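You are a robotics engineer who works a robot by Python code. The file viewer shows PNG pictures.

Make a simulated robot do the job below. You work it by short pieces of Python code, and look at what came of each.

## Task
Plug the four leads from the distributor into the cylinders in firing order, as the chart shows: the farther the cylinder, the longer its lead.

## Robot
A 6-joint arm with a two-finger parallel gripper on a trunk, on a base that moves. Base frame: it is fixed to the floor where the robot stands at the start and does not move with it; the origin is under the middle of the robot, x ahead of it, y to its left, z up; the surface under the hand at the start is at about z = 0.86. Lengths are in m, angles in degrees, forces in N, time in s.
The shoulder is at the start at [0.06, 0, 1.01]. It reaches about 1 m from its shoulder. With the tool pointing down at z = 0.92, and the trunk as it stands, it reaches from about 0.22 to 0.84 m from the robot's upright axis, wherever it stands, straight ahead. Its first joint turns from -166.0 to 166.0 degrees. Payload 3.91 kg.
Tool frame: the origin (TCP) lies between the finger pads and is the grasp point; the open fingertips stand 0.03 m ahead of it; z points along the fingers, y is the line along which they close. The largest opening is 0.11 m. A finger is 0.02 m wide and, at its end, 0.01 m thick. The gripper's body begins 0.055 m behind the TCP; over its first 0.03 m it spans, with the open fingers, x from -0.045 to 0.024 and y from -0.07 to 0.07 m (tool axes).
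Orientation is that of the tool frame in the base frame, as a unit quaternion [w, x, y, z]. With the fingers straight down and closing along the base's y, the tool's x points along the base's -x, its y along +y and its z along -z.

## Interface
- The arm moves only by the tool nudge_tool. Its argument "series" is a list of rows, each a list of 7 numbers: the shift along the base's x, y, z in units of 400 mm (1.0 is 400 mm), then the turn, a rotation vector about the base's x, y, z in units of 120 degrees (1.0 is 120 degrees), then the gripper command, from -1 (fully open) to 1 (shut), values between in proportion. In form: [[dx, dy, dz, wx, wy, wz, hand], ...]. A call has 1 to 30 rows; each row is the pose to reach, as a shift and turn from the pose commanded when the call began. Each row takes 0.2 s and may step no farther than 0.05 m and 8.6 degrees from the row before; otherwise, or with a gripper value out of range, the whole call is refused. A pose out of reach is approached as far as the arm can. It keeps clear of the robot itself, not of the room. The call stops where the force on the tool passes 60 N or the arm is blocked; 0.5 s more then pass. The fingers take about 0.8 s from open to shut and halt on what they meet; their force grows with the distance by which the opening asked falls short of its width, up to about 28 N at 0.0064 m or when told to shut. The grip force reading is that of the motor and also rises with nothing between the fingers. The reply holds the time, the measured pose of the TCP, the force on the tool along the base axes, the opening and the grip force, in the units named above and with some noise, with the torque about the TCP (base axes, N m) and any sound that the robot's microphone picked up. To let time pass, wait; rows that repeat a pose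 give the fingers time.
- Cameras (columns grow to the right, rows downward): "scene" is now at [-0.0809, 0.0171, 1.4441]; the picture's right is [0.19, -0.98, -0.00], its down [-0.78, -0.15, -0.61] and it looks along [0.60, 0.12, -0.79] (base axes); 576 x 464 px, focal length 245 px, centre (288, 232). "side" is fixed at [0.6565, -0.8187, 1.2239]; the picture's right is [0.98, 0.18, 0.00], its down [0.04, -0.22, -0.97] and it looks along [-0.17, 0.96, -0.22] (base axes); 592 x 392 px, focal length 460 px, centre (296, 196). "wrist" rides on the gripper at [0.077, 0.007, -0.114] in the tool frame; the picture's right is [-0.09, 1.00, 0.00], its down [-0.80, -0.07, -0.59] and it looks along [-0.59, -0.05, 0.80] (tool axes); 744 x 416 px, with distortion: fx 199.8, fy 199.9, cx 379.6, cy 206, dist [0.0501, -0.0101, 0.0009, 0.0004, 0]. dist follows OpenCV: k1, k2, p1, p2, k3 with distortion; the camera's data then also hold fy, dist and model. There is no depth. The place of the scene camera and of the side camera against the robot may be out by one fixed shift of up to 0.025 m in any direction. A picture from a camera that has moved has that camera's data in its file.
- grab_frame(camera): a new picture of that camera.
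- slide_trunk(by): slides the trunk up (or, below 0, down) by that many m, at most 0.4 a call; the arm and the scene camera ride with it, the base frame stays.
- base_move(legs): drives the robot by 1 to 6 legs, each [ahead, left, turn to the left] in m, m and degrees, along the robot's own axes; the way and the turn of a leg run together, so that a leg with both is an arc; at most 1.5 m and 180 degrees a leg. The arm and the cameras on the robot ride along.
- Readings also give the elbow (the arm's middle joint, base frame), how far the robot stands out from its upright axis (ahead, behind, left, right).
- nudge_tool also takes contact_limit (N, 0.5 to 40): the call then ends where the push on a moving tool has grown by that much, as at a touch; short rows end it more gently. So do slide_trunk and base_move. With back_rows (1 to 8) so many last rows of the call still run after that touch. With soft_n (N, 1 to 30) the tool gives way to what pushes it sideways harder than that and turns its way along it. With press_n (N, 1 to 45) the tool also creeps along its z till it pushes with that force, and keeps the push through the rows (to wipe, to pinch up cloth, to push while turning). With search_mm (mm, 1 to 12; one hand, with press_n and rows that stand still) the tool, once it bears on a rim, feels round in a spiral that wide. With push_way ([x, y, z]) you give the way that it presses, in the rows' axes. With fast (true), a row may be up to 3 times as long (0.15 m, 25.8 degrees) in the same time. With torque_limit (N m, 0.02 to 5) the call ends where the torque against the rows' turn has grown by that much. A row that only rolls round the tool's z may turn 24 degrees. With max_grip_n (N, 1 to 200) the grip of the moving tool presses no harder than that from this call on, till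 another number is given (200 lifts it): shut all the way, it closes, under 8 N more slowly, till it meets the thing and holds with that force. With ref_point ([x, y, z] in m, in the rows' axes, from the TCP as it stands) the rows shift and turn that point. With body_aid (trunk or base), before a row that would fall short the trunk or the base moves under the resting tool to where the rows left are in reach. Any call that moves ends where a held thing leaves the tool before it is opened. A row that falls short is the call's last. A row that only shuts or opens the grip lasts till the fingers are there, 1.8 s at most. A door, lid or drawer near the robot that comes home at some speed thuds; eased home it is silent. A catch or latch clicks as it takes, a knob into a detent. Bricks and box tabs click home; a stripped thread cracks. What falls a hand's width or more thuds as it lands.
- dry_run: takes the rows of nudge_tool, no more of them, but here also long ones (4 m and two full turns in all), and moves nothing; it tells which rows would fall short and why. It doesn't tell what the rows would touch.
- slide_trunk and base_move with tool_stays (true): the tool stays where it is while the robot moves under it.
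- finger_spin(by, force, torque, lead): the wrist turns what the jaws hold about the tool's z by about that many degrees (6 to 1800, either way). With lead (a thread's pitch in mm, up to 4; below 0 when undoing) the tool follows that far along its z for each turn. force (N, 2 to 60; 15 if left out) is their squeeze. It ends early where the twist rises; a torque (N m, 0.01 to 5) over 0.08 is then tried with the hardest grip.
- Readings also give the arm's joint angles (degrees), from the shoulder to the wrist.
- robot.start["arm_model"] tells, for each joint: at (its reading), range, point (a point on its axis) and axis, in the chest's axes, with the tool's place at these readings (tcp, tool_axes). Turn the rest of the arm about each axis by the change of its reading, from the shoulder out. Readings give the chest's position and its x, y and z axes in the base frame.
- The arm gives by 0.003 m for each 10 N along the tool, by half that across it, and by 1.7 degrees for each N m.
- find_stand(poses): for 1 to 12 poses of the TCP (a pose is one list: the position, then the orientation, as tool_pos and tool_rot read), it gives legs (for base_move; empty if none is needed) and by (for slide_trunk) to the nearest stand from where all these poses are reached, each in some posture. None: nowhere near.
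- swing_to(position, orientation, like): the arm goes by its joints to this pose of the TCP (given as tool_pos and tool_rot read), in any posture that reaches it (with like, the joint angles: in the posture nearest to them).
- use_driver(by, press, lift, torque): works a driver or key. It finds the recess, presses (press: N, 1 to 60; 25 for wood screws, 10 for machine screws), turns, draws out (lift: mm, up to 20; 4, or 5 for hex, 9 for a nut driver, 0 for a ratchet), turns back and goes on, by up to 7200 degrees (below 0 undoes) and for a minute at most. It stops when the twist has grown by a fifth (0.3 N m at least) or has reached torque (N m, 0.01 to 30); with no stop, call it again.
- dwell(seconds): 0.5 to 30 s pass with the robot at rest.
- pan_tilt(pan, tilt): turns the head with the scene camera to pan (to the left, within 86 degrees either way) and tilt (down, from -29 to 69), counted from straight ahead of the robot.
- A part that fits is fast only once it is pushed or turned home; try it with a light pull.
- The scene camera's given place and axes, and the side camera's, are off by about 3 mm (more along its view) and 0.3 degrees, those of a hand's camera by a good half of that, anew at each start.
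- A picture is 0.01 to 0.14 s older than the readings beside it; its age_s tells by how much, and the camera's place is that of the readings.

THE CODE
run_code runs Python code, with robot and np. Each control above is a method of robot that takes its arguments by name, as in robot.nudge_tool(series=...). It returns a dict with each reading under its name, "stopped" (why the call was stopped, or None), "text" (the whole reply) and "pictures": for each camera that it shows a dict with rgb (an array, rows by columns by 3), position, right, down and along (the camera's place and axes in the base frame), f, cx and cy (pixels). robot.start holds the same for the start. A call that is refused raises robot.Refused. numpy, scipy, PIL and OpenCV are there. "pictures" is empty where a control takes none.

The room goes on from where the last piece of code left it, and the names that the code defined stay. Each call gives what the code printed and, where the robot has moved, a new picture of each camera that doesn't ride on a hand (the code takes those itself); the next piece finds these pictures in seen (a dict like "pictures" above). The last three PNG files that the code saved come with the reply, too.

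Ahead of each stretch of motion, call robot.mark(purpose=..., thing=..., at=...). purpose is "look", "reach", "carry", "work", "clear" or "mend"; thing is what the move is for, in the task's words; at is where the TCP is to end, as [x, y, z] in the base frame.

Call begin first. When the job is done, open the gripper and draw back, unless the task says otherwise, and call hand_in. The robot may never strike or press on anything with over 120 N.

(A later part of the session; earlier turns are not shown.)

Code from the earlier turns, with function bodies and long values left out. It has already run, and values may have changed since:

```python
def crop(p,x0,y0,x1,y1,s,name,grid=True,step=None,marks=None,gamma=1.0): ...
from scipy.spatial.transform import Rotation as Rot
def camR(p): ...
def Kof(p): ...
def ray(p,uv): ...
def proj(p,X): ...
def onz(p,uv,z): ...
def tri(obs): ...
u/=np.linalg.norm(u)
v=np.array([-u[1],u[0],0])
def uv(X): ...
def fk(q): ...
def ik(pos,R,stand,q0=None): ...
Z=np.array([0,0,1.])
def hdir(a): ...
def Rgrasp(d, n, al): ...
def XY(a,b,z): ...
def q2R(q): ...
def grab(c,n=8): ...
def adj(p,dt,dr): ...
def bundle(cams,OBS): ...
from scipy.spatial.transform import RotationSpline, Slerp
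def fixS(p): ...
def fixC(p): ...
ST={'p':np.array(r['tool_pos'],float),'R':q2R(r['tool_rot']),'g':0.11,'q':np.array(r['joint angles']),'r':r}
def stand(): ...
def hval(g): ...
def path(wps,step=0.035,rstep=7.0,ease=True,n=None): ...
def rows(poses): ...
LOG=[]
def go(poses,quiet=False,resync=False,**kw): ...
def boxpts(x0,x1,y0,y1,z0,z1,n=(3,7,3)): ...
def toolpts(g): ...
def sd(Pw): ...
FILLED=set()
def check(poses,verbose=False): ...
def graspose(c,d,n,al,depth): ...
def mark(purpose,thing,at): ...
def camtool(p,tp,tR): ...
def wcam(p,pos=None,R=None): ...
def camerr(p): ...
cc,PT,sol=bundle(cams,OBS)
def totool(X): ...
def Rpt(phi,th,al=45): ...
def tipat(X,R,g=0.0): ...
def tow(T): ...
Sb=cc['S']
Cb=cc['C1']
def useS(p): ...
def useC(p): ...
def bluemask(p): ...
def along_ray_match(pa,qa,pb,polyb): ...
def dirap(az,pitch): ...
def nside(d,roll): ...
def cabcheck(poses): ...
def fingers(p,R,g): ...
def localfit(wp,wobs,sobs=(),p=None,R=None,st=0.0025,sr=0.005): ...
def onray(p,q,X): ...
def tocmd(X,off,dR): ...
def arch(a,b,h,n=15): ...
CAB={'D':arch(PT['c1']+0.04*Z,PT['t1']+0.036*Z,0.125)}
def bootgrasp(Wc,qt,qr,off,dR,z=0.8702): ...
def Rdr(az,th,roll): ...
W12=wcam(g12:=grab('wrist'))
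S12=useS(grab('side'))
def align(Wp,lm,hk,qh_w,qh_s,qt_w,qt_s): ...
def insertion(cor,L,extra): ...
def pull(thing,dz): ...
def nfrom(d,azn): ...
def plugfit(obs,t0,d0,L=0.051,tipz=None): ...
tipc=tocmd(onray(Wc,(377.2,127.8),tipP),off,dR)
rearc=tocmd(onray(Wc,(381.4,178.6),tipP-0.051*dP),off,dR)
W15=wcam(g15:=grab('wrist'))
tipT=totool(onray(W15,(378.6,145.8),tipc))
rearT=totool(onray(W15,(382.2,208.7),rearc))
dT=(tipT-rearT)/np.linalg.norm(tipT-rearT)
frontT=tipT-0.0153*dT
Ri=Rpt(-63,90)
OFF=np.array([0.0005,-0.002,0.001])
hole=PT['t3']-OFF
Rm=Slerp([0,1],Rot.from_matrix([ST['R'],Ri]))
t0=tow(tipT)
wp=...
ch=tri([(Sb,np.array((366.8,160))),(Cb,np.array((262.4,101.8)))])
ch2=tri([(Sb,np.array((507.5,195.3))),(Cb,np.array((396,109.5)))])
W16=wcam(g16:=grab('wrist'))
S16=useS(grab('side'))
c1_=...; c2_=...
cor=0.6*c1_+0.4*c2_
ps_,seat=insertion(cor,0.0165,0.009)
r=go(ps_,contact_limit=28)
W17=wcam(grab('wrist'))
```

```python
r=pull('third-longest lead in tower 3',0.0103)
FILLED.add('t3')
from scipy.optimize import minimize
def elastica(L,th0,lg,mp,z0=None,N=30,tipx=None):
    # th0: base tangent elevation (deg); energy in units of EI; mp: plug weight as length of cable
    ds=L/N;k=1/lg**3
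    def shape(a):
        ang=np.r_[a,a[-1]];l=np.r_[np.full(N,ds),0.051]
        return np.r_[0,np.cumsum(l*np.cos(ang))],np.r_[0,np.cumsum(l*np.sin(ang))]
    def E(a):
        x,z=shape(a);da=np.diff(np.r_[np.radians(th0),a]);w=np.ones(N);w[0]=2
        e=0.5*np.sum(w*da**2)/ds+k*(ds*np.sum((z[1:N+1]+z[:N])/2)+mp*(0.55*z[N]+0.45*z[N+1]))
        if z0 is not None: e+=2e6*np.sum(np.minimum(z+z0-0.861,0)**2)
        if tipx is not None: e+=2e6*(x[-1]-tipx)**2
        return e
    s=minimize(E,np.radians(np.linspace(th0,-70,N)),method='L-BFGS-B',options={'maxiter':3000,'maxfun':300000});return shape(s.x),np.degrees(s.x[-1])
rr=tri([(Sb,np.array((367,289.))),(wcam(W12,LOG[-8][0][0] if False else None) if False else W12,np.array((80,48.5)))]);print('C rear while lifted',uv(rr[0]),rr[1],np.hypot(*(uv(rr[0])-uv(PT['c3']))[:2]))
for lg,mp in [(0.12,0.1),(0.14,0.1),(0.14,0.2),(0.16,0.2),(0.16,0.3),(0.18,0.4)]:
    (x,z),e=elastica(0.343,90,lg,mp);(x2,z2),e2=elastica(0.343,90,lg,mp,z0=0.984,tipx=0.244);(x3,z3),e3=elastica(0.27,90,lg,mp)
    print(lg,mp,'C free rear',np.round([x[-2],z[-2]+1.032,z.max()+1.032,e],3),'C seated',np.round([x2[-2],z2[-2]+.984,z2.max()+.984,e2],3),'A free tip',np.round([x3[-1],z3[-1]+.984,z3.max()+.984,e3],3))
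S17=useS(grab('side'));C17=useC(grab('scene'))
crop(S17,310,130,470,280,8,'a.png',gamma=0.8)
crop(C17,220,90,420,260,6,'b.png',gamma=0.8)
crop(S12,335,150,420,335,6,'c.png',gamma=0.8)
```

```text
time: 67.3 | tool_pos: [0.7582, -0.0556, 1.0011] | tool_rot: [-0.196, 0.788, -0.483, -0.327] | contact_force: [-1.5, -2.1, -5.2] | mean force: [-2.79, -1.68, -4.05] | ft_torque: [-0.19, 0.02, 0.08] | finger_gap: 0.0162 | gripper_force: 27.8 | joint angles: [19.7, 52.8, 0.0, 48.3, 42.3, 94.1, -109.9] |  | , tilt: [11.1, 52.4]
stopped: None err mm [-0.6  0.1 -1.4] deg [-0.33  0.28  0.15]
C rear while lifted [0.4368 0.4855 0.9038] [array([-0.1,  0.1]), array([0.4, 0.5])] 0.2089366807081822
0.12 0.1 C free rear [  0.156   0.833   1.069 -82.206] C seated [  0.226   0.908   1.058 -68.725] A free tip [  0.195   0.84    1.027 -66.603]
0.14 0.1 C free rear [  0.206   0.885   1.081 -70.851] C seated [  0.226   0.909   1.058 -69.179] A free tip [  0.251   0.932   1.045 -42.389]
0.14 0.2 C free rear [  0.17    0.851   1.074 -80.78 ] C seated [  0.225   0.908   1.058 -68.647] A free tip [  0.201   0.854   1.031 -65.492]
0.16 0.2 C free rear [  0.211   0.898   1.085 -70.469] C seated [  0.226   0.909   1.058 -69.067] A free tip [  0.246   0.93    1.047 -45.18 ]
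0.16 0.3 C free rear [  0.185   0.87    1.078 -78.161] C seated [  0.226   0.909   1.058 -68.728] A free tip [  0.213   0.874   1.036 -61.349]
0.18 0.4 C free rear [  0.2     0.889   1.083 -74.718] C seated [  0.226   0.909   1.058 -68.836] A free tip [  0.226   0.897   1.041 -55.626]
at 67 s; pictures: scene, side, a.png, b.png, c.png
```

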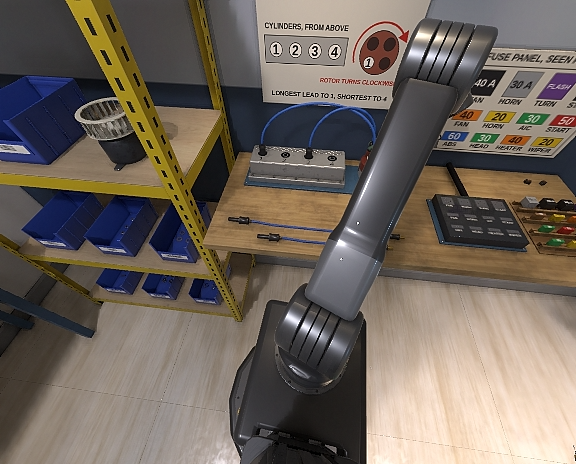

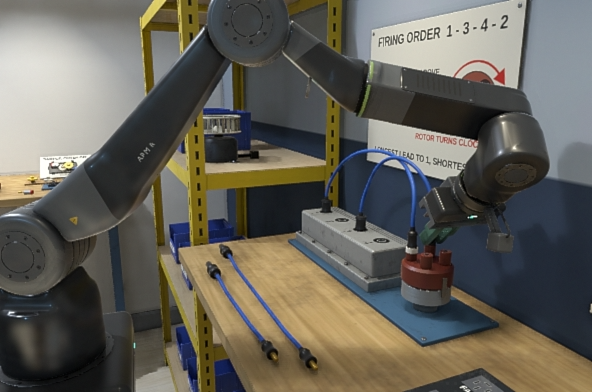

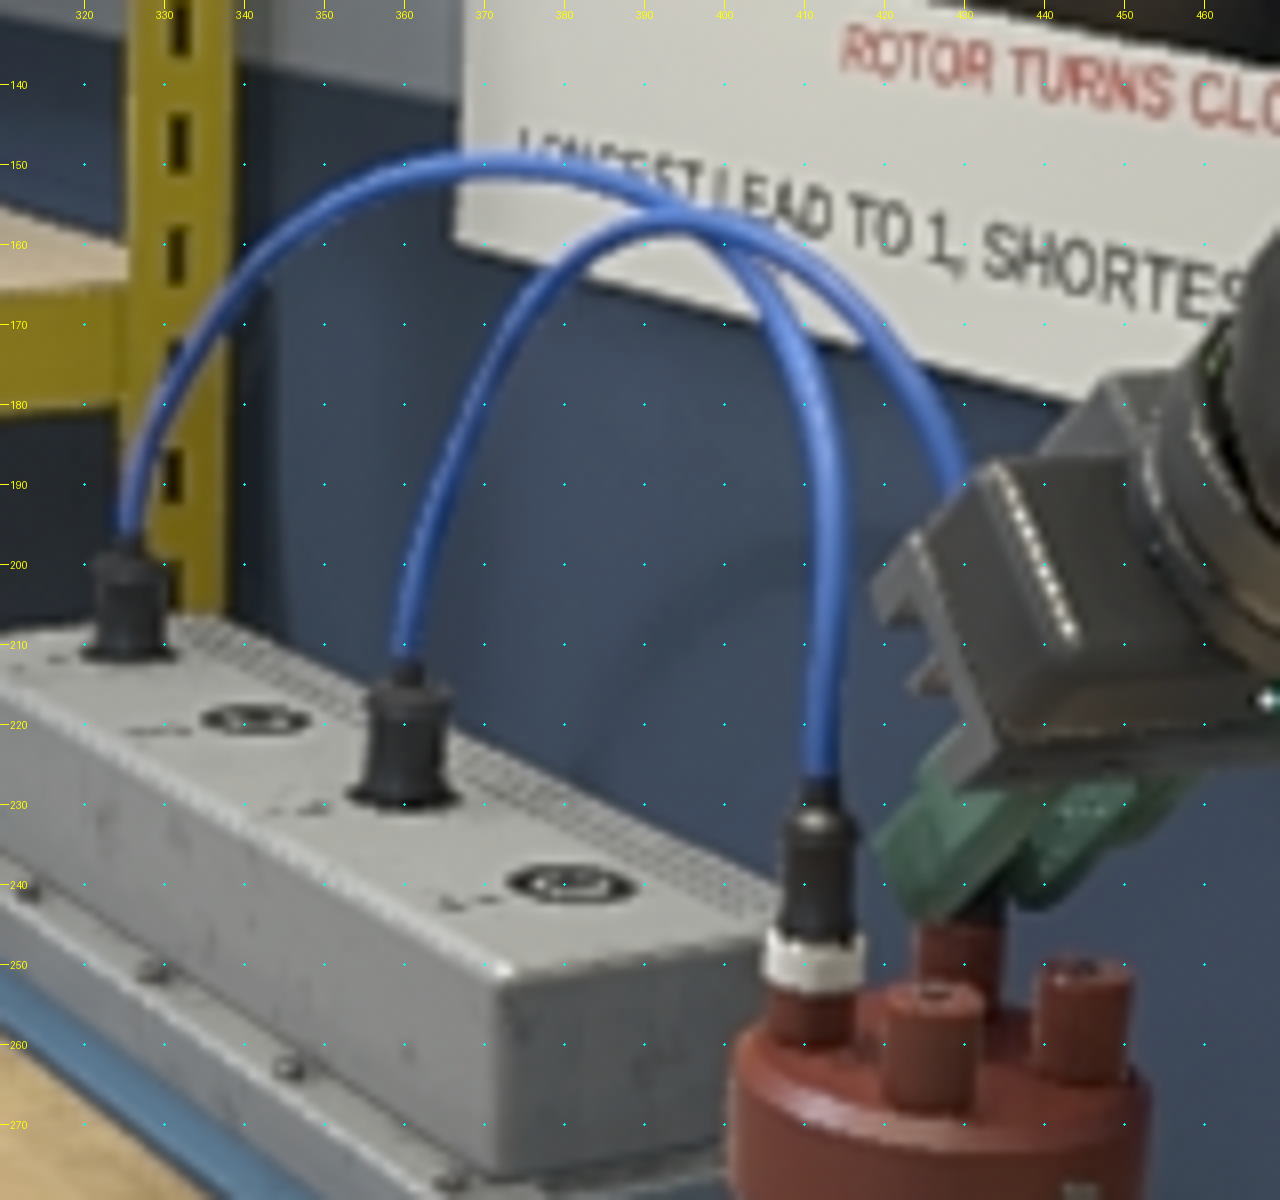

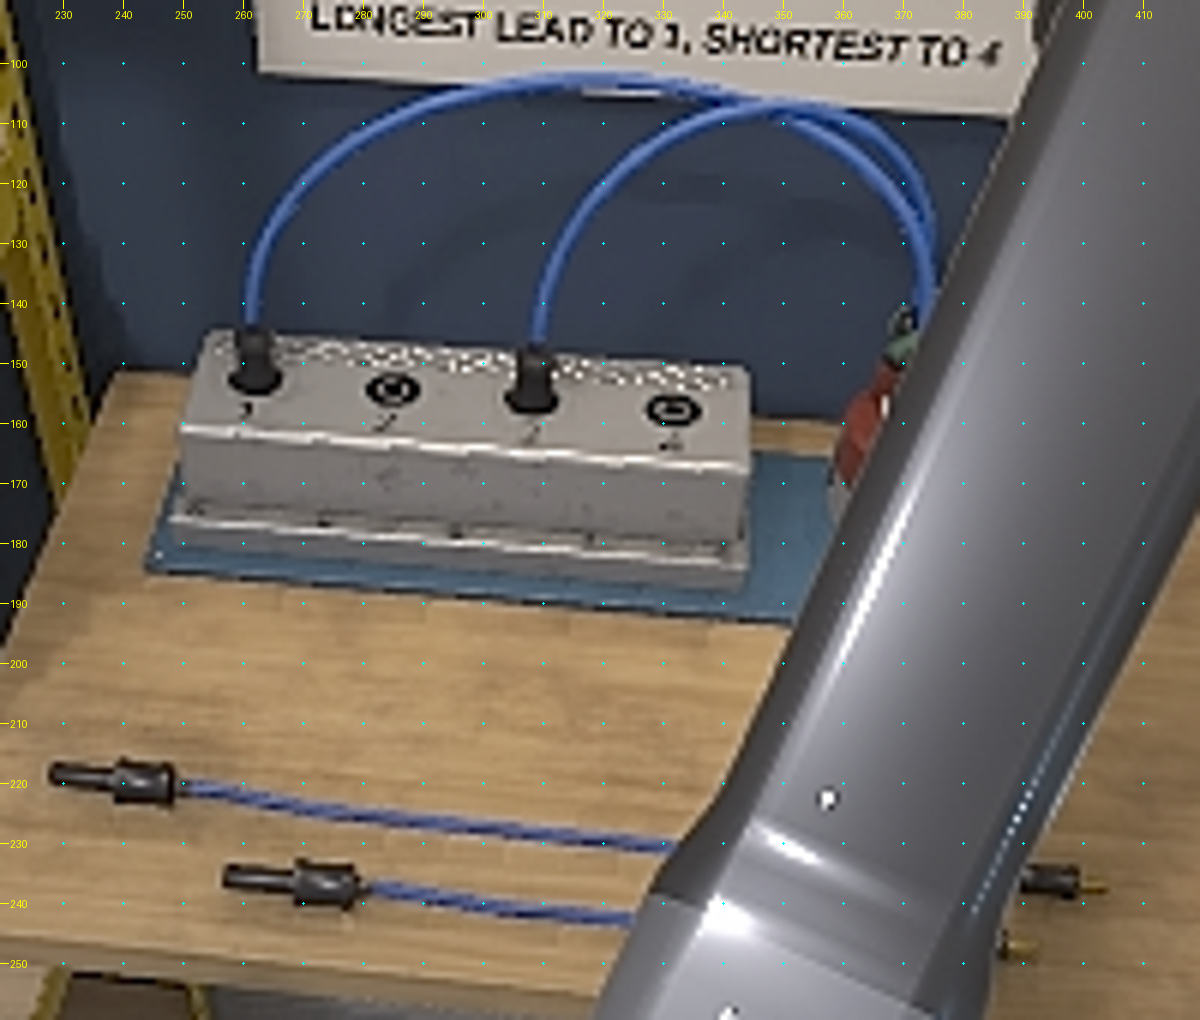

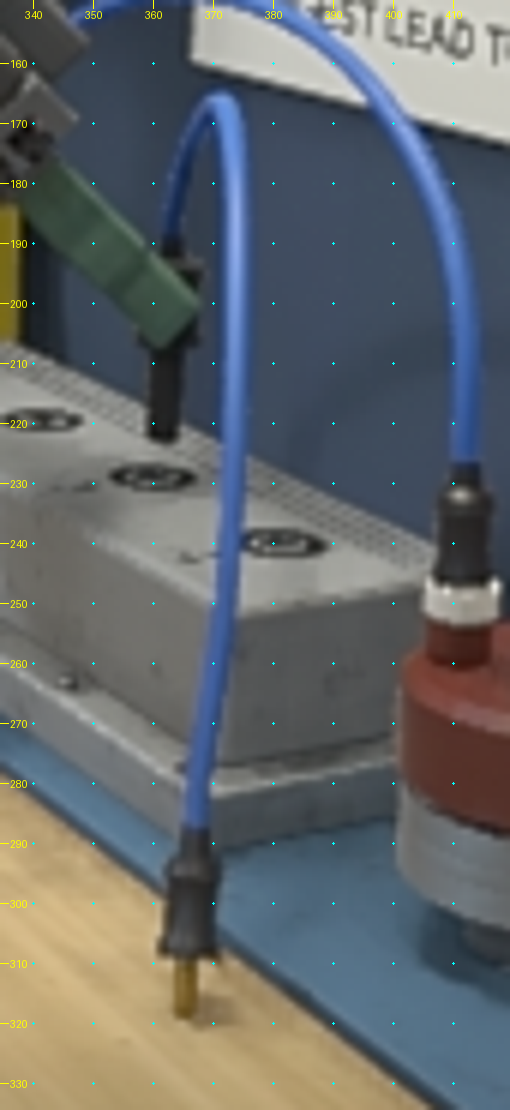

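```python
pD=np.array([(325.5,197),(327,186),(332,174),(340,163),(352,154),(370,149.7),(385,152),(398,158.5),(406,168),(411.5,183),(413,200),(412,226)],float)
pC=np.array([(360.3,212),(362,200),(367,185),(374,170),(383,160),(393,156.7),(405,159.5),(416,167),(424,178),(429,190),(431,222)],float)
def curve(qs,poly,cam=Cb):
    out=[]
    for q in qs:
        X=along_ray_match(cam,q,Sb,poly);out.append(X);print(q,uv(X))
    return out
print('D');cd=curve([(263,130),(270,119),(283,110),(300,104),(320,102.5),(340,106),(358,113),(368,121)],pD)
print('C');ccv=curve([(311,133),(317,121),(328,112),(340,108),(353,107),(365,111),(372,119)],pC)
CAB={'D':np.array([PT['c1']+0.04*Z]+cd+[XY(0.443,0.563,1.045),PT['t1']+0.036*Z]),'C':np.array([PT['c3']+0.04*Z]+ccv+[XY(0.444,0.6,1.04),PT['t3']+0.036*Z])}
tipTb=np.array([0.036,0.0006,0.0616])
q_save=ST['q'].copy()
for hk in ['c4','c2']:
  for az in [190,198,205,213]:
    R=Rpt(az,90);ps=[(PT[hk]+dz*Z-R@tipTb,R,0.021) for dz in [0.012,-0.012,-0.036]]
    ST['q']=np.array([-20,29,0,106,-76,24,101.]);print(hk,az);check(ps);cabcheck(ps)
ST['q']=q_save
```

```text
D
(263, 130) [0.1019 0.5885 1.0228]
(270, 119) [0.1252 0.5961 1.0564]
(283, 110) [0.1369 0.798  0.9867]
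(300, 104) [0.2148 0.6094 1.1003]
(320, 102.5) [0.2727 0.6121 1.1064]
(340, 106) [0.3289 0.582  1.1137]
(358, 113) [0.3729 0.5238 1.1256]
(368, 121) [0.3956 0.4859 1.1258]
C
(311, 133) [0.2541 0.5892 1.0232]
(317, 121) [0.269  0.7457 0.9798]
(328, 112) [0.2985 0.5948 1.0888]
(340, 108) [0.3308 0.5935 1.1028]
(353, 107) [0.3673 0.6    1.1042]
(365, 111) [0.3965 0.5633 1.1128]
(372, 119) [0.4286 0.5988 1.0741]
c4 190
3 rows; q end [  -7.   33.  109. -102.   19.  122.] min|J5| 19.0 max step [ 9.  3.  2. 12.  2. 11.]
[(('finger', 'block'), 4, 2), (('body', 'c3'), 30, 2), (('finger', 'c3'), 35, 2)]
D {'finger': [54, 75, 95], 'body': [17, 34, 50], 'cam': [129, 143, 158]}
C {'finger': [44, 44, 43], 'body': [22, 27, 16], 'cam': [123, 119, 114]}
c4 198
3 rows; q end [  -2.   32.  110. -123.   11.  132.] min|J5| 11.0 max step [13.  3.  2. 20. 11. 18.]
[(('finger', 'block'), 4, 2), (('body', 'c3'), 36, 2), (('finger', 'c3'), 38, 1)]
D {'finger': [51, 73, 93], 'body': [9, 26, 43], 'cam': [117, 131, 146]}
C {'finger': [47, 46, 47], 'body': [27, 31, 26], 'cam': [134, 129, 125]}
c4 205
row 2 IK err 0.002624735044361707
3 rows; q end [   5.   31.  105. -164.    1.  164.] min|J5| 1.0 max step [17.  3.  3. 47. 19. 42.]
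[(('finger', 'block'), 4, 2)]
D {'finger': [49, 72, 88], 'body': [3, 17, 35], 'cam': [106, 121, 135]}
C {'finger': [48, 48, 49], 'body': [31, 34, 35], 'cam': [142, 138, 134]}
c4 213
row 1 IK err 0.009364811144187728
row 2 IK err 0.014978665242675033
3 rows; q end [ -7.  31. 104. -13.   1.  16.] min|J5| 1.0 max step [15.  3.  2. 25. 22. 42.]
[(('finger', 'block'), 4, 2)]
D {'finger': [48, 70, 82], 'body': [4, 7, 24], 'cam': [93, 108, 124]}
C {'finger': [49, 49, 50], 'body': [29, 39, 45], 'cam': [141, 149, 145]}
c2 190
3 rows; q end [-31.  37. 102. -77.  34. 115.] min|J5| 34.0 max step [12.  3.  7.  9. 13.  6.]
[(('finger', 'block'), 3, 2), (('body', 'c1'), 29, 2), (('finger', 'c1'), 34, 2)]
D {'finger': [27, 35, 40], 'body': [38, 25, 17], 'cam': [123, 118, 114]}
C {'finger': [53, 52, 55], 'body': [94, 83, 74], 'cam': [185, 181, 177]}
c2 198
3 rows; q end [-27.  35. 105. -87.  26. 116.] min|J5| 26.0 max step [10.  2.  4.  8.  5.  8.]
[(('finger', 'block'), 3, 2), (('body', 'c1'), 35, 2), (('finger', 'c1'), 37, 1)]
D {'finger': [30, 40, 45], 'body': [44, 30, 26], 'cam': [132, 128, 124]}
C {'finger': [53, 52, 52], 'body': [86, 73, 66], 'cam': [177, 172, 168]}
c2 205
3 rows; q end [-24.  34. 107. -98.  20. 119.] min|J5| 20.0 max step [ 7.  2.  2. 11.  2. 11.]
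[(('finger', 'block'), 3, 2), (('finger', 'c1'), 40, 2)]
D {'finger': [33, 42, 47], 'body': [49, 35, 32], 'cam': [140, 137, 134]}
C {'finger': [54, 52, 50], 'body': [80, 65, 57], 'cam': [169, 165, 160]}
c2 213
3 rows; q end [ -18.   33.  108. -116.   11.  127.] min|J5| 11.0 max step [ 3.  2.  1. 18. 10. 17.]
[(('finger', 'block'), 3, 2), (('finger', 'c3'), 40, 2)]
D {'finger': [35, 46, 49], 'body': [50, 41, 38], 'cam': [149, 147, 144]}
C {'finger': [53, 50, 48], 'body': [72, 56, 47], 'cam': [160, 155, 151]}
at 67 s; pictures: none, as the robot has not moved
```

```python
CAB['D']=np.array([PT['c1']+0.04*Z]+[XY(*q) for q in [(0.102,0.588,1.023),(0.125,0.596,1.056),(0.165,0.602,1.085),(0.215,0.605,1.102),(0.273,0.603,1.11),(0.33,0.59,1.11),(0.385,0.576,1.095),(0.425,0.566,1.068),(0.443,0.563,1.04)]]+[PT['t1']+0.036*Z])
CAB['C']=np.array([PT['c3']+0.04*Z]+[XY(*q) for q in [(0.254,0.585,1.023),(0.27,0.584,1.062),(0.298,0.583,1.092),(0.333,0.583,1.108),(0.368,0.587,1.11),(0.403,0.594,1.097),(0.429,0.599,1.074),(0.444,0.6,1.04)]]+[PT['t3']+0.036*Z])
rA=tri([(cc['W0'],np.array((433,24.))),(Cb,np.array((281.5,237.3))),(Sb,np.array((216.5,274)))]);print(uv(rA[0]),rA[1])
rA=onz(cc['W0'],(433,24.),0.8702)*0.5+0.5*onz(Cb,(281.5,237.3),0.8702);tA=onz(Cb,(257.3,235.3),0.8702)
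dA=(tA-rA)/np.linalg.norm(tA-rA);print(uv(tA),uv(rA),np.degrees(np.arctan2(dA[1],dA[0])),np.linalg.norm(tA-rA))
cA=rA+0.02*dA
pg,Rg=graspose(cA+0.001*Z,dA,Z,45,0.009)
pre=pg+0.035*Z-0.02*dA
p1=ST['p']
ps_=path([(p1-0.045*Ri[:,2],Ri,0.024),(XY(0.51,0.49,1.06),Rpt(262,70),0.024),(XY(0.39,0.36,1.02),Rpt(198,44),0.03),(XY(0.27,0.305,0.965),Rpt(145,17),0.036),(pre,Rg,0.036)],step=0.038,rstep=8.2)
ps_=[(p,R,0.024 if i<6 else 0.036) for i,(p,R,g) in enumerate(ps_)]
check(ps_,True);cabcheck(ps_);check([(pg,Rg,0.036)])
```

```text
[0.1998 0.2887 0.8714] [array([0.2, 0.1]), array([ 0.1, -0.3]), array([-0.5,  0.3])]
[0.1286 0.2871 0.8702] [0.1997 0.2884 0.8702] 124.67688313541206 0.07107281267607947
0 [0.4752 0.601  1.0114] [  21.   53.   47.   43.   96. -110.] 0.024
1 [0.4946 0.5988 1.0304] [  22.   53.   43.   42.   99. -109.] 0.024
2 [0.5041 0.5781 1.0467] [  23.   48.   49.   40.   95. -106.] 0.024
3 [0.5068 0.5575 1.0523] [  23.   43.   56.   37.   89. -102.] 0.024
4 [0.5083 0.5375 1.0559] [ 23.  39.  62.  34.  83. -97.] 0.024
5 [0.5094 0.5176 1.0584] [ 23.  35.  68.  31.  77. -91.] 0.024
6 [0.5099 0.4973 1.0599] [ 22.  31.  73.  27.  72. -85.] 0.036
7 [0.5085 0.4772 1.0595] [ 21.  27.  78.  23.  68. -77.] 0.036
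8 [0.5015 0.4592 1.0574] [ 20.  24.  82.  19.  64. -67.] 0.036
9 [0.4909 0.4428 1.0541] [ 17.  22.  87.  15.  62. -57.] 0.036
10 [0.4776 0.4274 1.0498] [ 15.  20.  91.  11.  60. -45.] 0.036
11 [0.4624 0.4129 1.045 ] [ 12.  18.  94.   7.  59. -33.] 0.036
12 [0.4457 0.399  1.0395] [  8.  17.  97.   3.  59. -21.] 0.036
13 [0.4281 0.3858 1.0336] [  5.  16. 100.   1.  59. -10.] 0.036
14 [0.4101 0.3733 1.0274] [  2.  15. 102.  -0.  61.   1.] 0.036
15 [0.3926 0.3617 1.021 ] [ -0.  15. 103.   0.  63.  11.] 0.036
16 [0.3765 0.3516 1.0147] [ -2.  15. 104.   2.  64.  19.] 0.036
17 [0.361  0.3429 1.0085] [ -3.  16. 104.   4.  66.  26.] 0.036
18 [0.3459 0.3353 1.0022] [ -4.  16. 104.   7.  67.  32.] 0.036
19 [0.3309 0.3284 0.9956] [ -4.  17. 105.  11.  68.  38.] 0.036
20 [0.3156 0.322  0.9886] [ -4.  17. 106.  15.  68.  43.] 0.036
21 [0.2997 0.3157 0.9809] [ -4.  18. 106.  20.  68.  48.] 0.036
22 [0.2829 0.3095 0.9721] [ -4.  19. 108.  25.  67.  52.] 0.036
23 [0.2647 0.3032 0.9619] [ -4.  20. 109.  30.  65.  54.] 0.036
24 [0.2474 0.2977 0.9505] [ -3.  21. 111.  38.  63.  54.] 0.036
25 [0.2312 0.2931 0.9388] [ -2.  23. 113.  46.  61.  51.] 0.036
26 [0.2194 0.2901 0.9298] [ -1.  25. 115.  52.  59.  48.] 0.036
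27 [0.2138 0.2887 0.9255] [ -0.  26. 116.  56.  59.  46.] 0.036
28 rows; q end [ -0.  26. 116.  56.  59.  46.] min|J5| 59.0 max step [ 3.  5.  7.  8.  6. 12.]
[(('finger', 't3'), -2, 0), (('finger', 't1'), 9, 0), (('finger', 't4'), 20, 0), (('body', 'wall'), 20, 0), (('finger', 't2'), 25, 0), (('finger', 'dist'), 32, 0), (('wrist', 'wall'), 36, 0), (('finger', 'table'), 36, 27)]
D {'finger': [15, 22, 25, 32, 41, 53, 67, 82, 94, 105, 117, 130, 144, 160, 178, 191, 198, 205, 211, 218, 226, 235, 246, 260, 275, 283, 282, 282], 'body': [49, 76, 89, 93, 96, 101, 108, 115, 118, 121, 123, 127, 132, 139, 148, 157, 163, 166, 170, 172, 173, 177, 184, 195, 209, 224, 235, 239], 'cam': [143, 165, 177, 183, 191, 201, 212, 224, 231, 237, 243, 247, 253, 259, 266, 270, 272, 273, 271, 267, 263, 260, 258, 258, 260, 266, 272, 275]}
C {'finger': [9, 18, 32, 43, 56, 73, 91, 109, 124, 138, 152, 167, 182, 195, 199, 203, 206, 210, 214, 217, 221, 226, 231, 234, 240, 247, 253, 255], 'body': [48, 74, 89, 95, 102, 110, 120, 131, 138, 143, 149, 153, 157, 161, 165, 168, 170, 168, 166, 164, 165, 169, 175, 184, 195, 202, 208, 211], 'cam': [147, 168, 183, 193, 205, 219, 233, 247, 256, 263, 269, 273, 274, 275, 275, 273, 272, 269, 265, 261, 256, 251, 248, 246, 248, 253, 258, 261]}
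1 rows; q end [ -3.  32. 117.  62.  53.  40.] min|J5| 53.0 max step [ 23.  20.  68.  19.  41. 149.]
[(('finger', 'table'), 1, 0), (('body', 'table'), 37, 0)]
at 67 s; pictures: none, as the robot has not moved
```

```python
mark('clear','third-longest lead, distributor end',ST['p'])
go([(ST['p'],Ri,0.024)],quiet=True)
mark('reach','shortest lead, cylinder end',pg)
go(ps_)
W18=wcam(g18:=grab('wrist'));print('cam err',camerr(g18)*1000)
crop(W18,0,0,744,416,2,'a.png',step=50,marks=list(proj(W18,[PT[k] for k in ['c2','b1','b2','ps0','btB']])))
crop(W18,330,110,450,235,9,'b.png',gamma=0.6,marks=list(proj(W18,[tA,cA,rA])))
```

```text
stopped: None err mm [-0.9  0.2 -1. ] deg [-0.5   0.21  0.22]
time: 75.2 | tool_pos: [0.3581, -0.0174, 0.9258] | tool_rot: [-0.34, 0.428, 0.818, 0.178] | contact_force: [-0.3, -0.5, -0.5] | ft_torque: [0.03, 0.03, 0.0] | finger_gap: 0.0358 | gripper_force: 0.1 | joint angles: [-0.3, 26.3, 0.0, 115.9, 55.8, 58.5, 45.6] |  | , tilt: [11.1, 52.4]
stopped: None err mm [-0.7  1.   0.3] deg [0.12 0.07 0.08]
cam err [-2.2371 -0.0365 -0.4417]
at 75 s; pictures: scene, side, a.png, b.png
```

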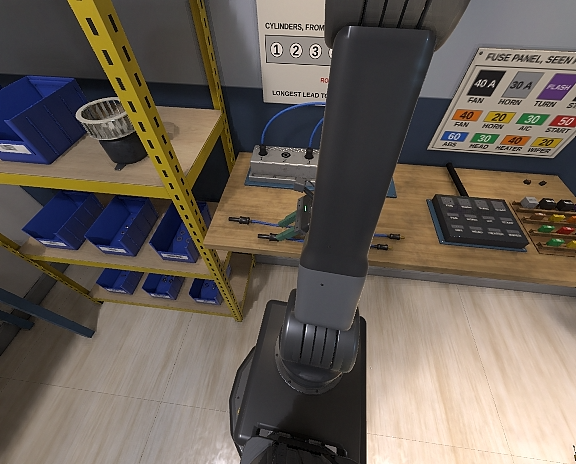

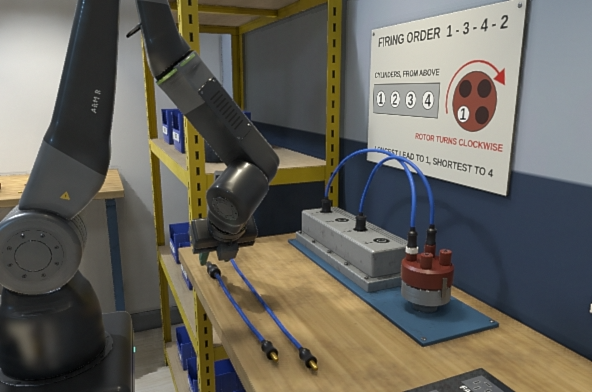

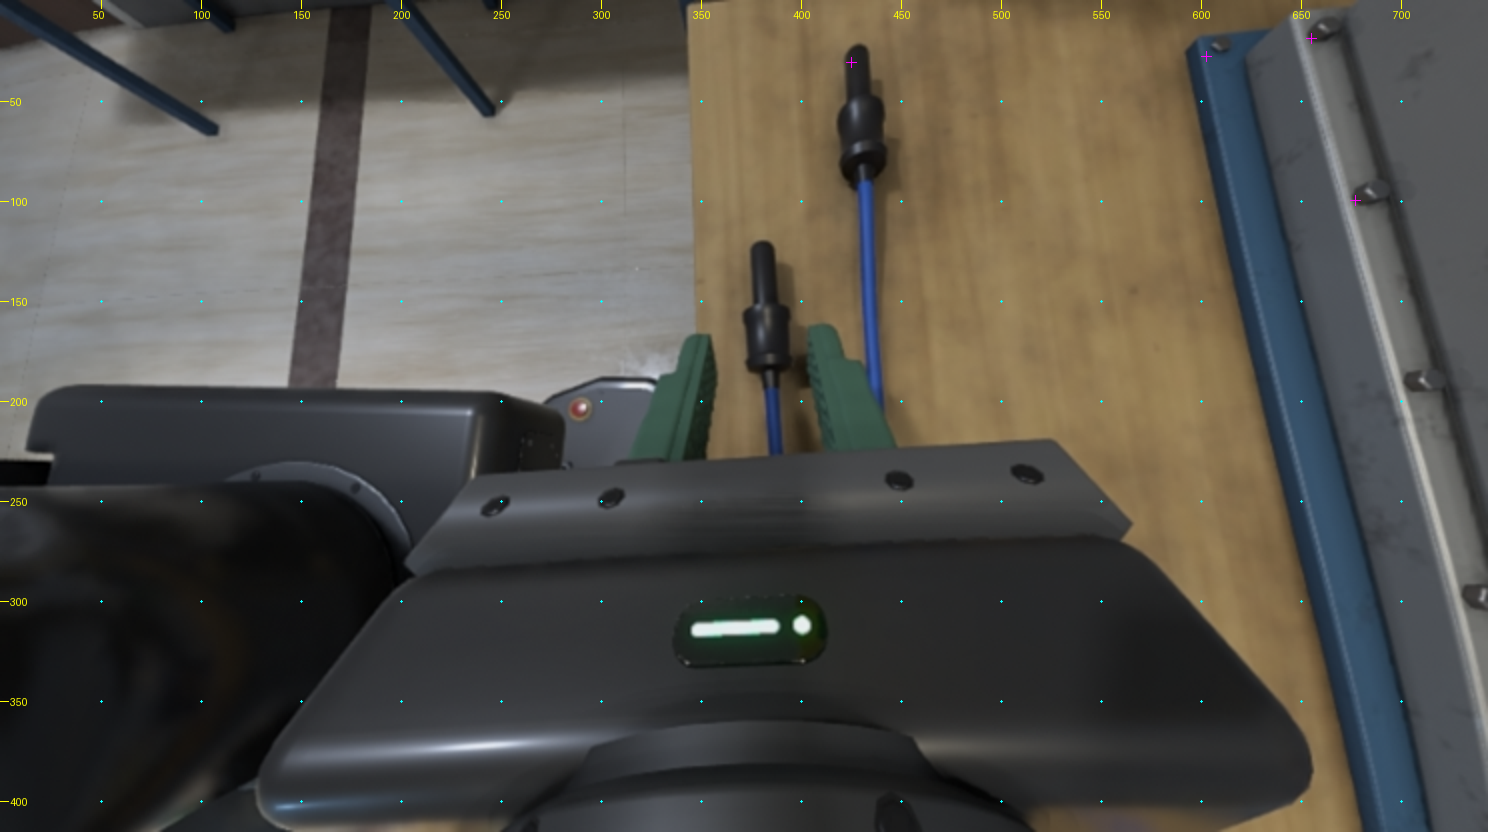

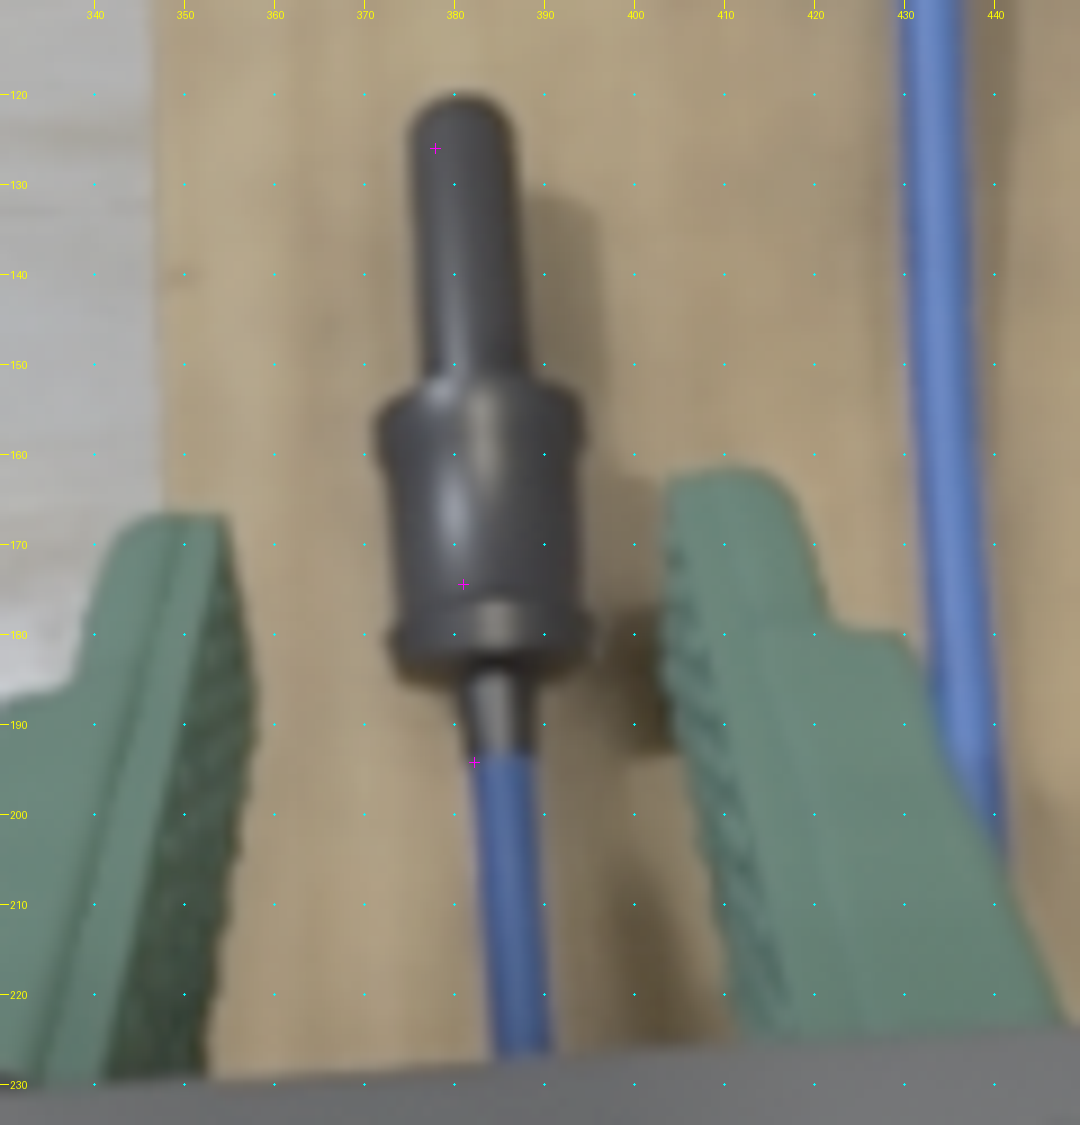

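```python
off,dR=localfit(W18,[(PT['b1'],(662.5,14.3),1.2),(PT['b2'],(685,96),1.2),(PT['ps0'],(609.5,22.5),1.2),(PT['btB'],(428,23.5),1.5)])
Wc=wcam(W18,ST['p']+off,dR@ST['R'])
pg,Rg,tA,rA=bootgrasp(Wc,(380.8,120.0),(385.5,193.2),off,dR)
print(pg,ST['p'])
print('B boot',uv(onz(Wc,(428,22.3),0.8702)),uv(onz(Wc,(432.2,90),0.8702)))
```

```text
off mm [-0.4673 -2.5045 -2.9517] deg [-0.1629 -0.1715  0.1939] res [ 0.3 -0.8  0.  -0.  -0.6  0.4 -0.1  1.3]
len 0.07501570358227802 az 124.56030990248942 c [0.1789 0.2914 0.8735]
[0.3498 0.0004 0.8928] [ 0.3588 -0.0184  0.9255]
B boot [0.0237 0.3415 0.8702] [0.099  0.341  0.8702]
at 75 s; pictures: none, as the robot has not moved
```

```python
pg=pg-0.0005*Z
ps_=[(p,R,0.036) for p,R,g in path([(pg,Rg,0.036)],step=0.016)]
mark('reach','shortest lead, cylinder end',pg)
go(ps_+[(pg,Rg,0.036),(pg,Rg,0.0)])
W19=wcam(g19:=grab('wrist'));print('cam err',camerr(g19)*1000)
crop(W19,330,100,450,235,9,'b.png',gamma=0.6,marks=list(proj(W19,[tA,rA])))
```

```text
time: 77.2 | tool_pos: [0.3484, 0.0021, 0.8927] | tool_rot: [-0.34, 0.429, 0.818, 0.179] | contact_force: [0.9, 1.3, 0.3] | mean force: [0.22, 0.11, -0.23] | ft_torque: [-0.01, 0.01, -0.01] | finger_gap: 0.0213 | gripper_force: 27.9 | joint angles: [-3.6, 32.2, 0.0, 116.2, 61.4, 53.6, 40.5] |  | , tilt: [11.1, 52.4]
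stopped: None err mm [-1.4  1.7  0.4] deg [0.18 0.05 0.06]
cam err [-3.2566  1.6277  0.7489]
at 77 s; pictures: scene, side, b.png
```

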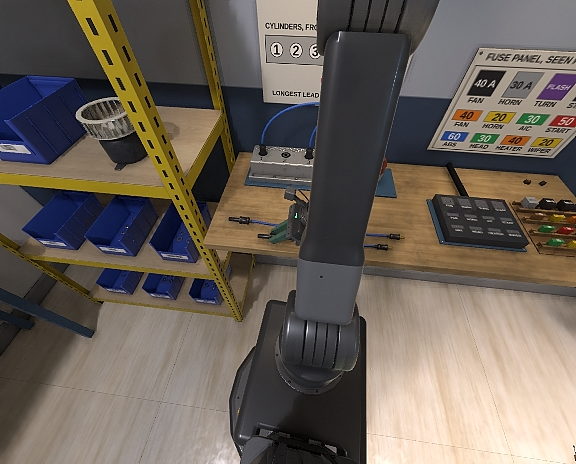

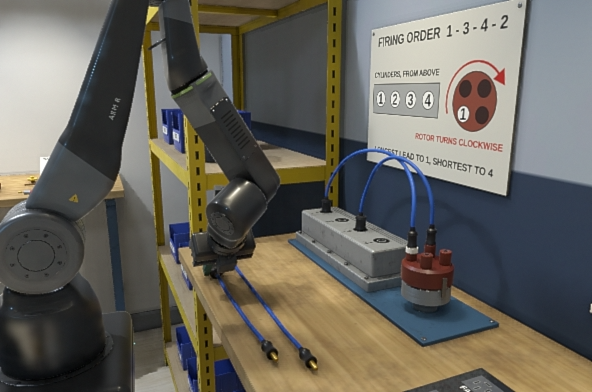

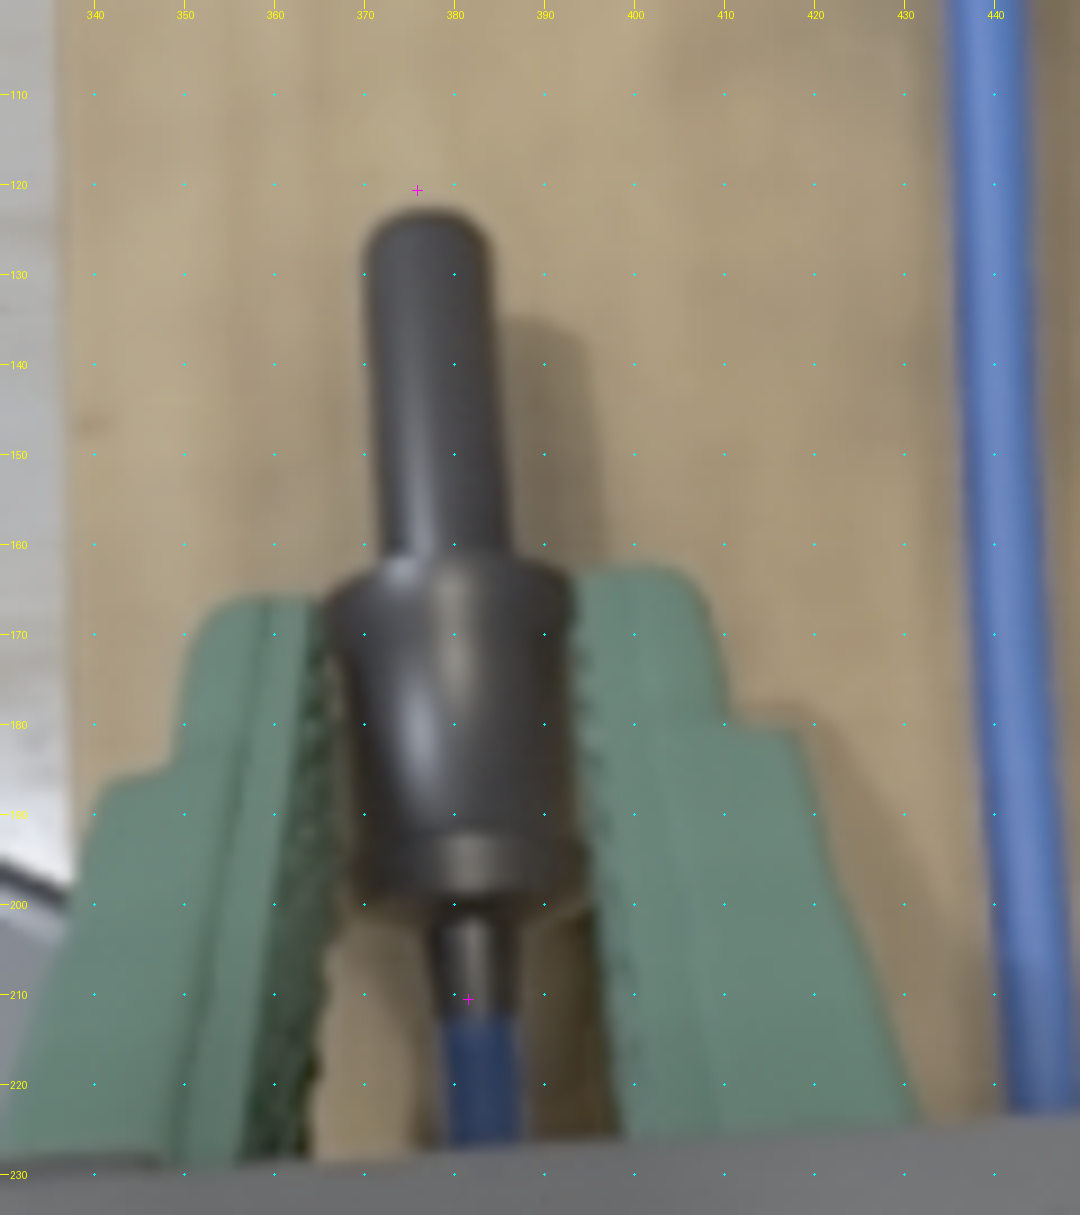

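```python
tipT=totool(onray(W19,(377.0,122.9),tA));rearT=totool(onray(W19,(382.7,212.5),rA));dT=(tipT-rearT)/np.linalg.norm(tipT-rearT);frontT=tipT-0.0363*dT
print(tipT,rearT,dT,'corner behind face mm',(frontT-np.array([0.01,0,0.03]))@dT*1000)
Ri=Rpt(188,90);OFF=np.array([0.0015,-0.001,-0.001])
hole=PT['c4']-OFF
t0=tow(tipT)
wp=[tipat(t0+0.045*Z+0.003*u,Rdr(124,8,0)),tipat(XY(0.195,0.315,0.99),Rdr(118,50,-14)),tipat(XY(0.265,0.42,1.012),Rdr(100,73,-52)),tipat(XY(0.31,0.52,0.988),Rdr(90,81,-82)),tipat(hole+0.021*Z-0.012*v-0.003*u,Rdr(88,86,-95)),tipat(hole+0.011*Z,Ri)]
ps_=path(wp,step=0.024,rstep=7)
check([(p+OFF,R,0.021) for p,R,g in ps_],True);cabcheck([(p+OFF,R,0.021) for p,R,g in ps_])
for lg,mp in [(0.12,0.1),(0.16,0.3)]:
    o=[]
    for p,R,g in ps_[4::2]:
        d=R@dT;rear=p+R@rearT;th=np.degrees(np.arcsin(np.clip(-d[2],-1,1)));h=-np.array([d[0],d[1],0]);h/=np.linalg.norm(h)
        (x,z),e=elastica(0.27,th,lg,mp,z0=rear[2],N=14);o.append(np.round(uv(rear+h*x[-1]+Z*z[-1]),3).tolist())
    print(o)
```

```text
[0.0335 0.0008 0.0614] [-0.0193  0.0008  0.008 ] [ 0.7033 -0.0002  0.7109] corner behind face mm 2.6003956381405917
0 [0.1946 0.2921 0.8994] [ -4.  31. 116.  60.  54.  43.] 0.021
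1 [0.1944 0.2918 0.9168] [ -5.  26. 116.  56.  54.  50.] 0.021
2 [0.1944 0.2916 0.94  ] [ -9.  21. 116.  50.  53.  60.] 0.021
3 [0.1952 0.292  0.9631] [-13.  15. 115.  42.  53.  71.] 0.021
4 [0.1984 0.2932 0.9845] [-18.  10. 115.  32.  52.  83.] 0.021
5 [0.2026 0.295  1.0023] [-23.   7. 114.  22.  53.  94.] 0.021
6 [0.2075 0.2973 1.0179] [-27.   4. 113.  13.  54. 103.] 0.021
7 [0.2129 0.3002 1.0318] [-31.   3. 113.   4.  56. 111.] 0.021
8 [0.219  0.3037 1.044 ] [-35.   2. 113.  -4.  58. 118.] 0.021
9 [0.2258 0.3085 1.0541] [-37.   2. 114. -12.  60. 124.] 0.021
10 [0.2336 0.3205 1.0619] [-39.   3. 114. -19.  61. 127.] 0.021
11 [0.2418 0.3381 1.0683] [-39.   4. 114. -26.  61. 127.] 0.021
12 [0.2503 0.3587 1.0735] [-38.   6. 113. -33.  60. 126.] 0.021
13 [0.2588 0.38   1.077 ] [-36.   8. 113. -39.  58. 125.] 0.021
14 [0.2676 0.4013 1.0786] [-34.  10. 113. -44.  55. 122.] 0.021
15 [0.2769 0.4225 1.0769] [-31.  12. 113. -49.  51. 120.] 0.021
16 [0.286  0.4433 1.0723] [-28.  14. 113. -54.  47. 118.] 0.021
17 [0.2946 0.4638 1.066 ] [-24.  16. 113. -59.  42. 116.] 0.021
18 [0.3026 0.4844 1.0589] [-21.  18. 113. -64.  37. 115.] 0.021
19 [0.3098 0.5052 1.0517] [-18.  21. 112. -68.  33. 113.] 0.021
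20 [0.3165 0.5258 1.0435] [-15.  23. 110. -73.  29. 111.] 0.021
21 [0.3214 0.5461 1.0335] [-13.  26. 109. -77.  25. 109.] 0.021
22 [0.3224 0.5587 1.0256] [-12.  28. 107. -79.  23. 105.] 0.021
23 [0.3225 0.5631 1.0222] [-11.  28. 107. -78.  23. 102.] 0.021
24 rows; q end [-11.  28. 107. -78.  23. 102.] min|J5| 23.0 max step [ 5.  6.  2. 10.  5. 12.]
[(('finger', 'table'), 10, 0)]
D {'finger': [286, 281, 277, 275, 274, 274, 275, 276, 274, 269, 255, 236, 214, 189, 166, 144, 124, 107, 92, 79, 70, 64, 63, 63], 'body': [246, 244, 240, 234, 229, 227, 228, 228, 228, 229, 223, 211, 196, 179, 162, 145, 127, 109, 90, 72, 55, 39, 30, 29], 'cam': [277, 276, 276, 278, 281, 283, 286, 289, 291, 292, 287, 277, 265, 252, 238, 224, 210, 196, 183, 171, 159, 149, 145, 144]}
C {'finger': [263, 262, 260, 261, 262, 260, 258, 255, 252, 247, 233, 214, 191, 168, 146, 124, 104, 85, 70, 54, 42, 35, 30, 29], 'body': [207, 208, 208, 210, 210, 210, 212, 214, 217, 220, 214, 203, 190, 176, 160, 144, 126, 108, 90, 72, 50, 28, 15, 10], 'cam': [258, 259, 263, 270, 278, 285, 292, 299, 303, 306, 302, 294, 281, 267, 252, 234, 217, 198, 180, 162, 144, 127, 118, 115]}
[[0.506, 0.297, 0.861], [0.49, 0.298, 0.861], [0.463, 0.294, 0.861], [0.431, 0.294, 0.861], [0.446, 0.313, 0.89], [0.456, 0.332, 0.91], [0.465, 0.359, 0.912], [0.473, 0.388, 0.905], [0.48, 0.424, 0.896], [0.464, 0.436, 0.888]]
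[[0.504, 0.297, 0.861], [0.483, 0.298, 0.861], [0.453, 0.294, 0.861], [0.449, 0.292, 0.883], [0.465, 0.308, 0.917], [0.474, 0.324, 0.938], [0.482, 0.349, 0.941], [0.488, 0.377, 0.935], [0.495, 0.412, 0.928], [0.477, 0.423, 0.92]]
at 77 s; pictures: none, as the robot has not moved
```

```python
t=robot.dry_run(series=rows(ps_))['text'];print(t);assert 'every row' in t
mark('carry','shortest lead, cylinder end, to cylinder 4',tipat(hole-0.036*Z,Ri)[0])
go(ps_)
W20=wcam(g20:=grab('wrist'));print('cam err',camerr(g20)*1000);S20=useS(grab('side'))
crop(W20,300,70,470,230,7,'a.png',gamma=0.6,marks=list(proj(W20,[tow(tipT),tow(frontT),tow(rearT)]+[PT[k]-OFF for k in ['c4']])))
crop(S20,345,190,420,260,15,'b.png',gamma=0.7,marks=list(proj(S20,[tow(tipT)+OFF,tow(frontT)+OFF,PT['c4']])))
crop(W20,0,0,744,416,2,'c.png',step=50,marks=list(proj(W20,[PT[k]-OFF for k in ['c4','t2','t4','ps1','ps2','b5']])))
```

```text
every row is in reach
time: 83.1 | tool_pos: [0.6455, 0.0437, 1.0244] | tool_rot: [0.383, -0.065, 0.921, 0.028] | contact_force: [0.5, 0.2, -0.6] | ft_torque: [0.05, 0.01, 0.0] | finger_gap: 0.0213 | gripper_force: 28.1 | joint angles: [-12.1, 27.9, 0.0, 106.9, -78.1, 23.6, 102.3] |  | , tilt: [11.1, 52.4]
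stopped: None err mm [-0.5 -0.1  1.2] deg [ 0.12 -0.15  0.12]
cam err [-2.7912  0.0639  2.091 ]
at 84 s; pictures: scene, side, a.png, b.png, c.png
```

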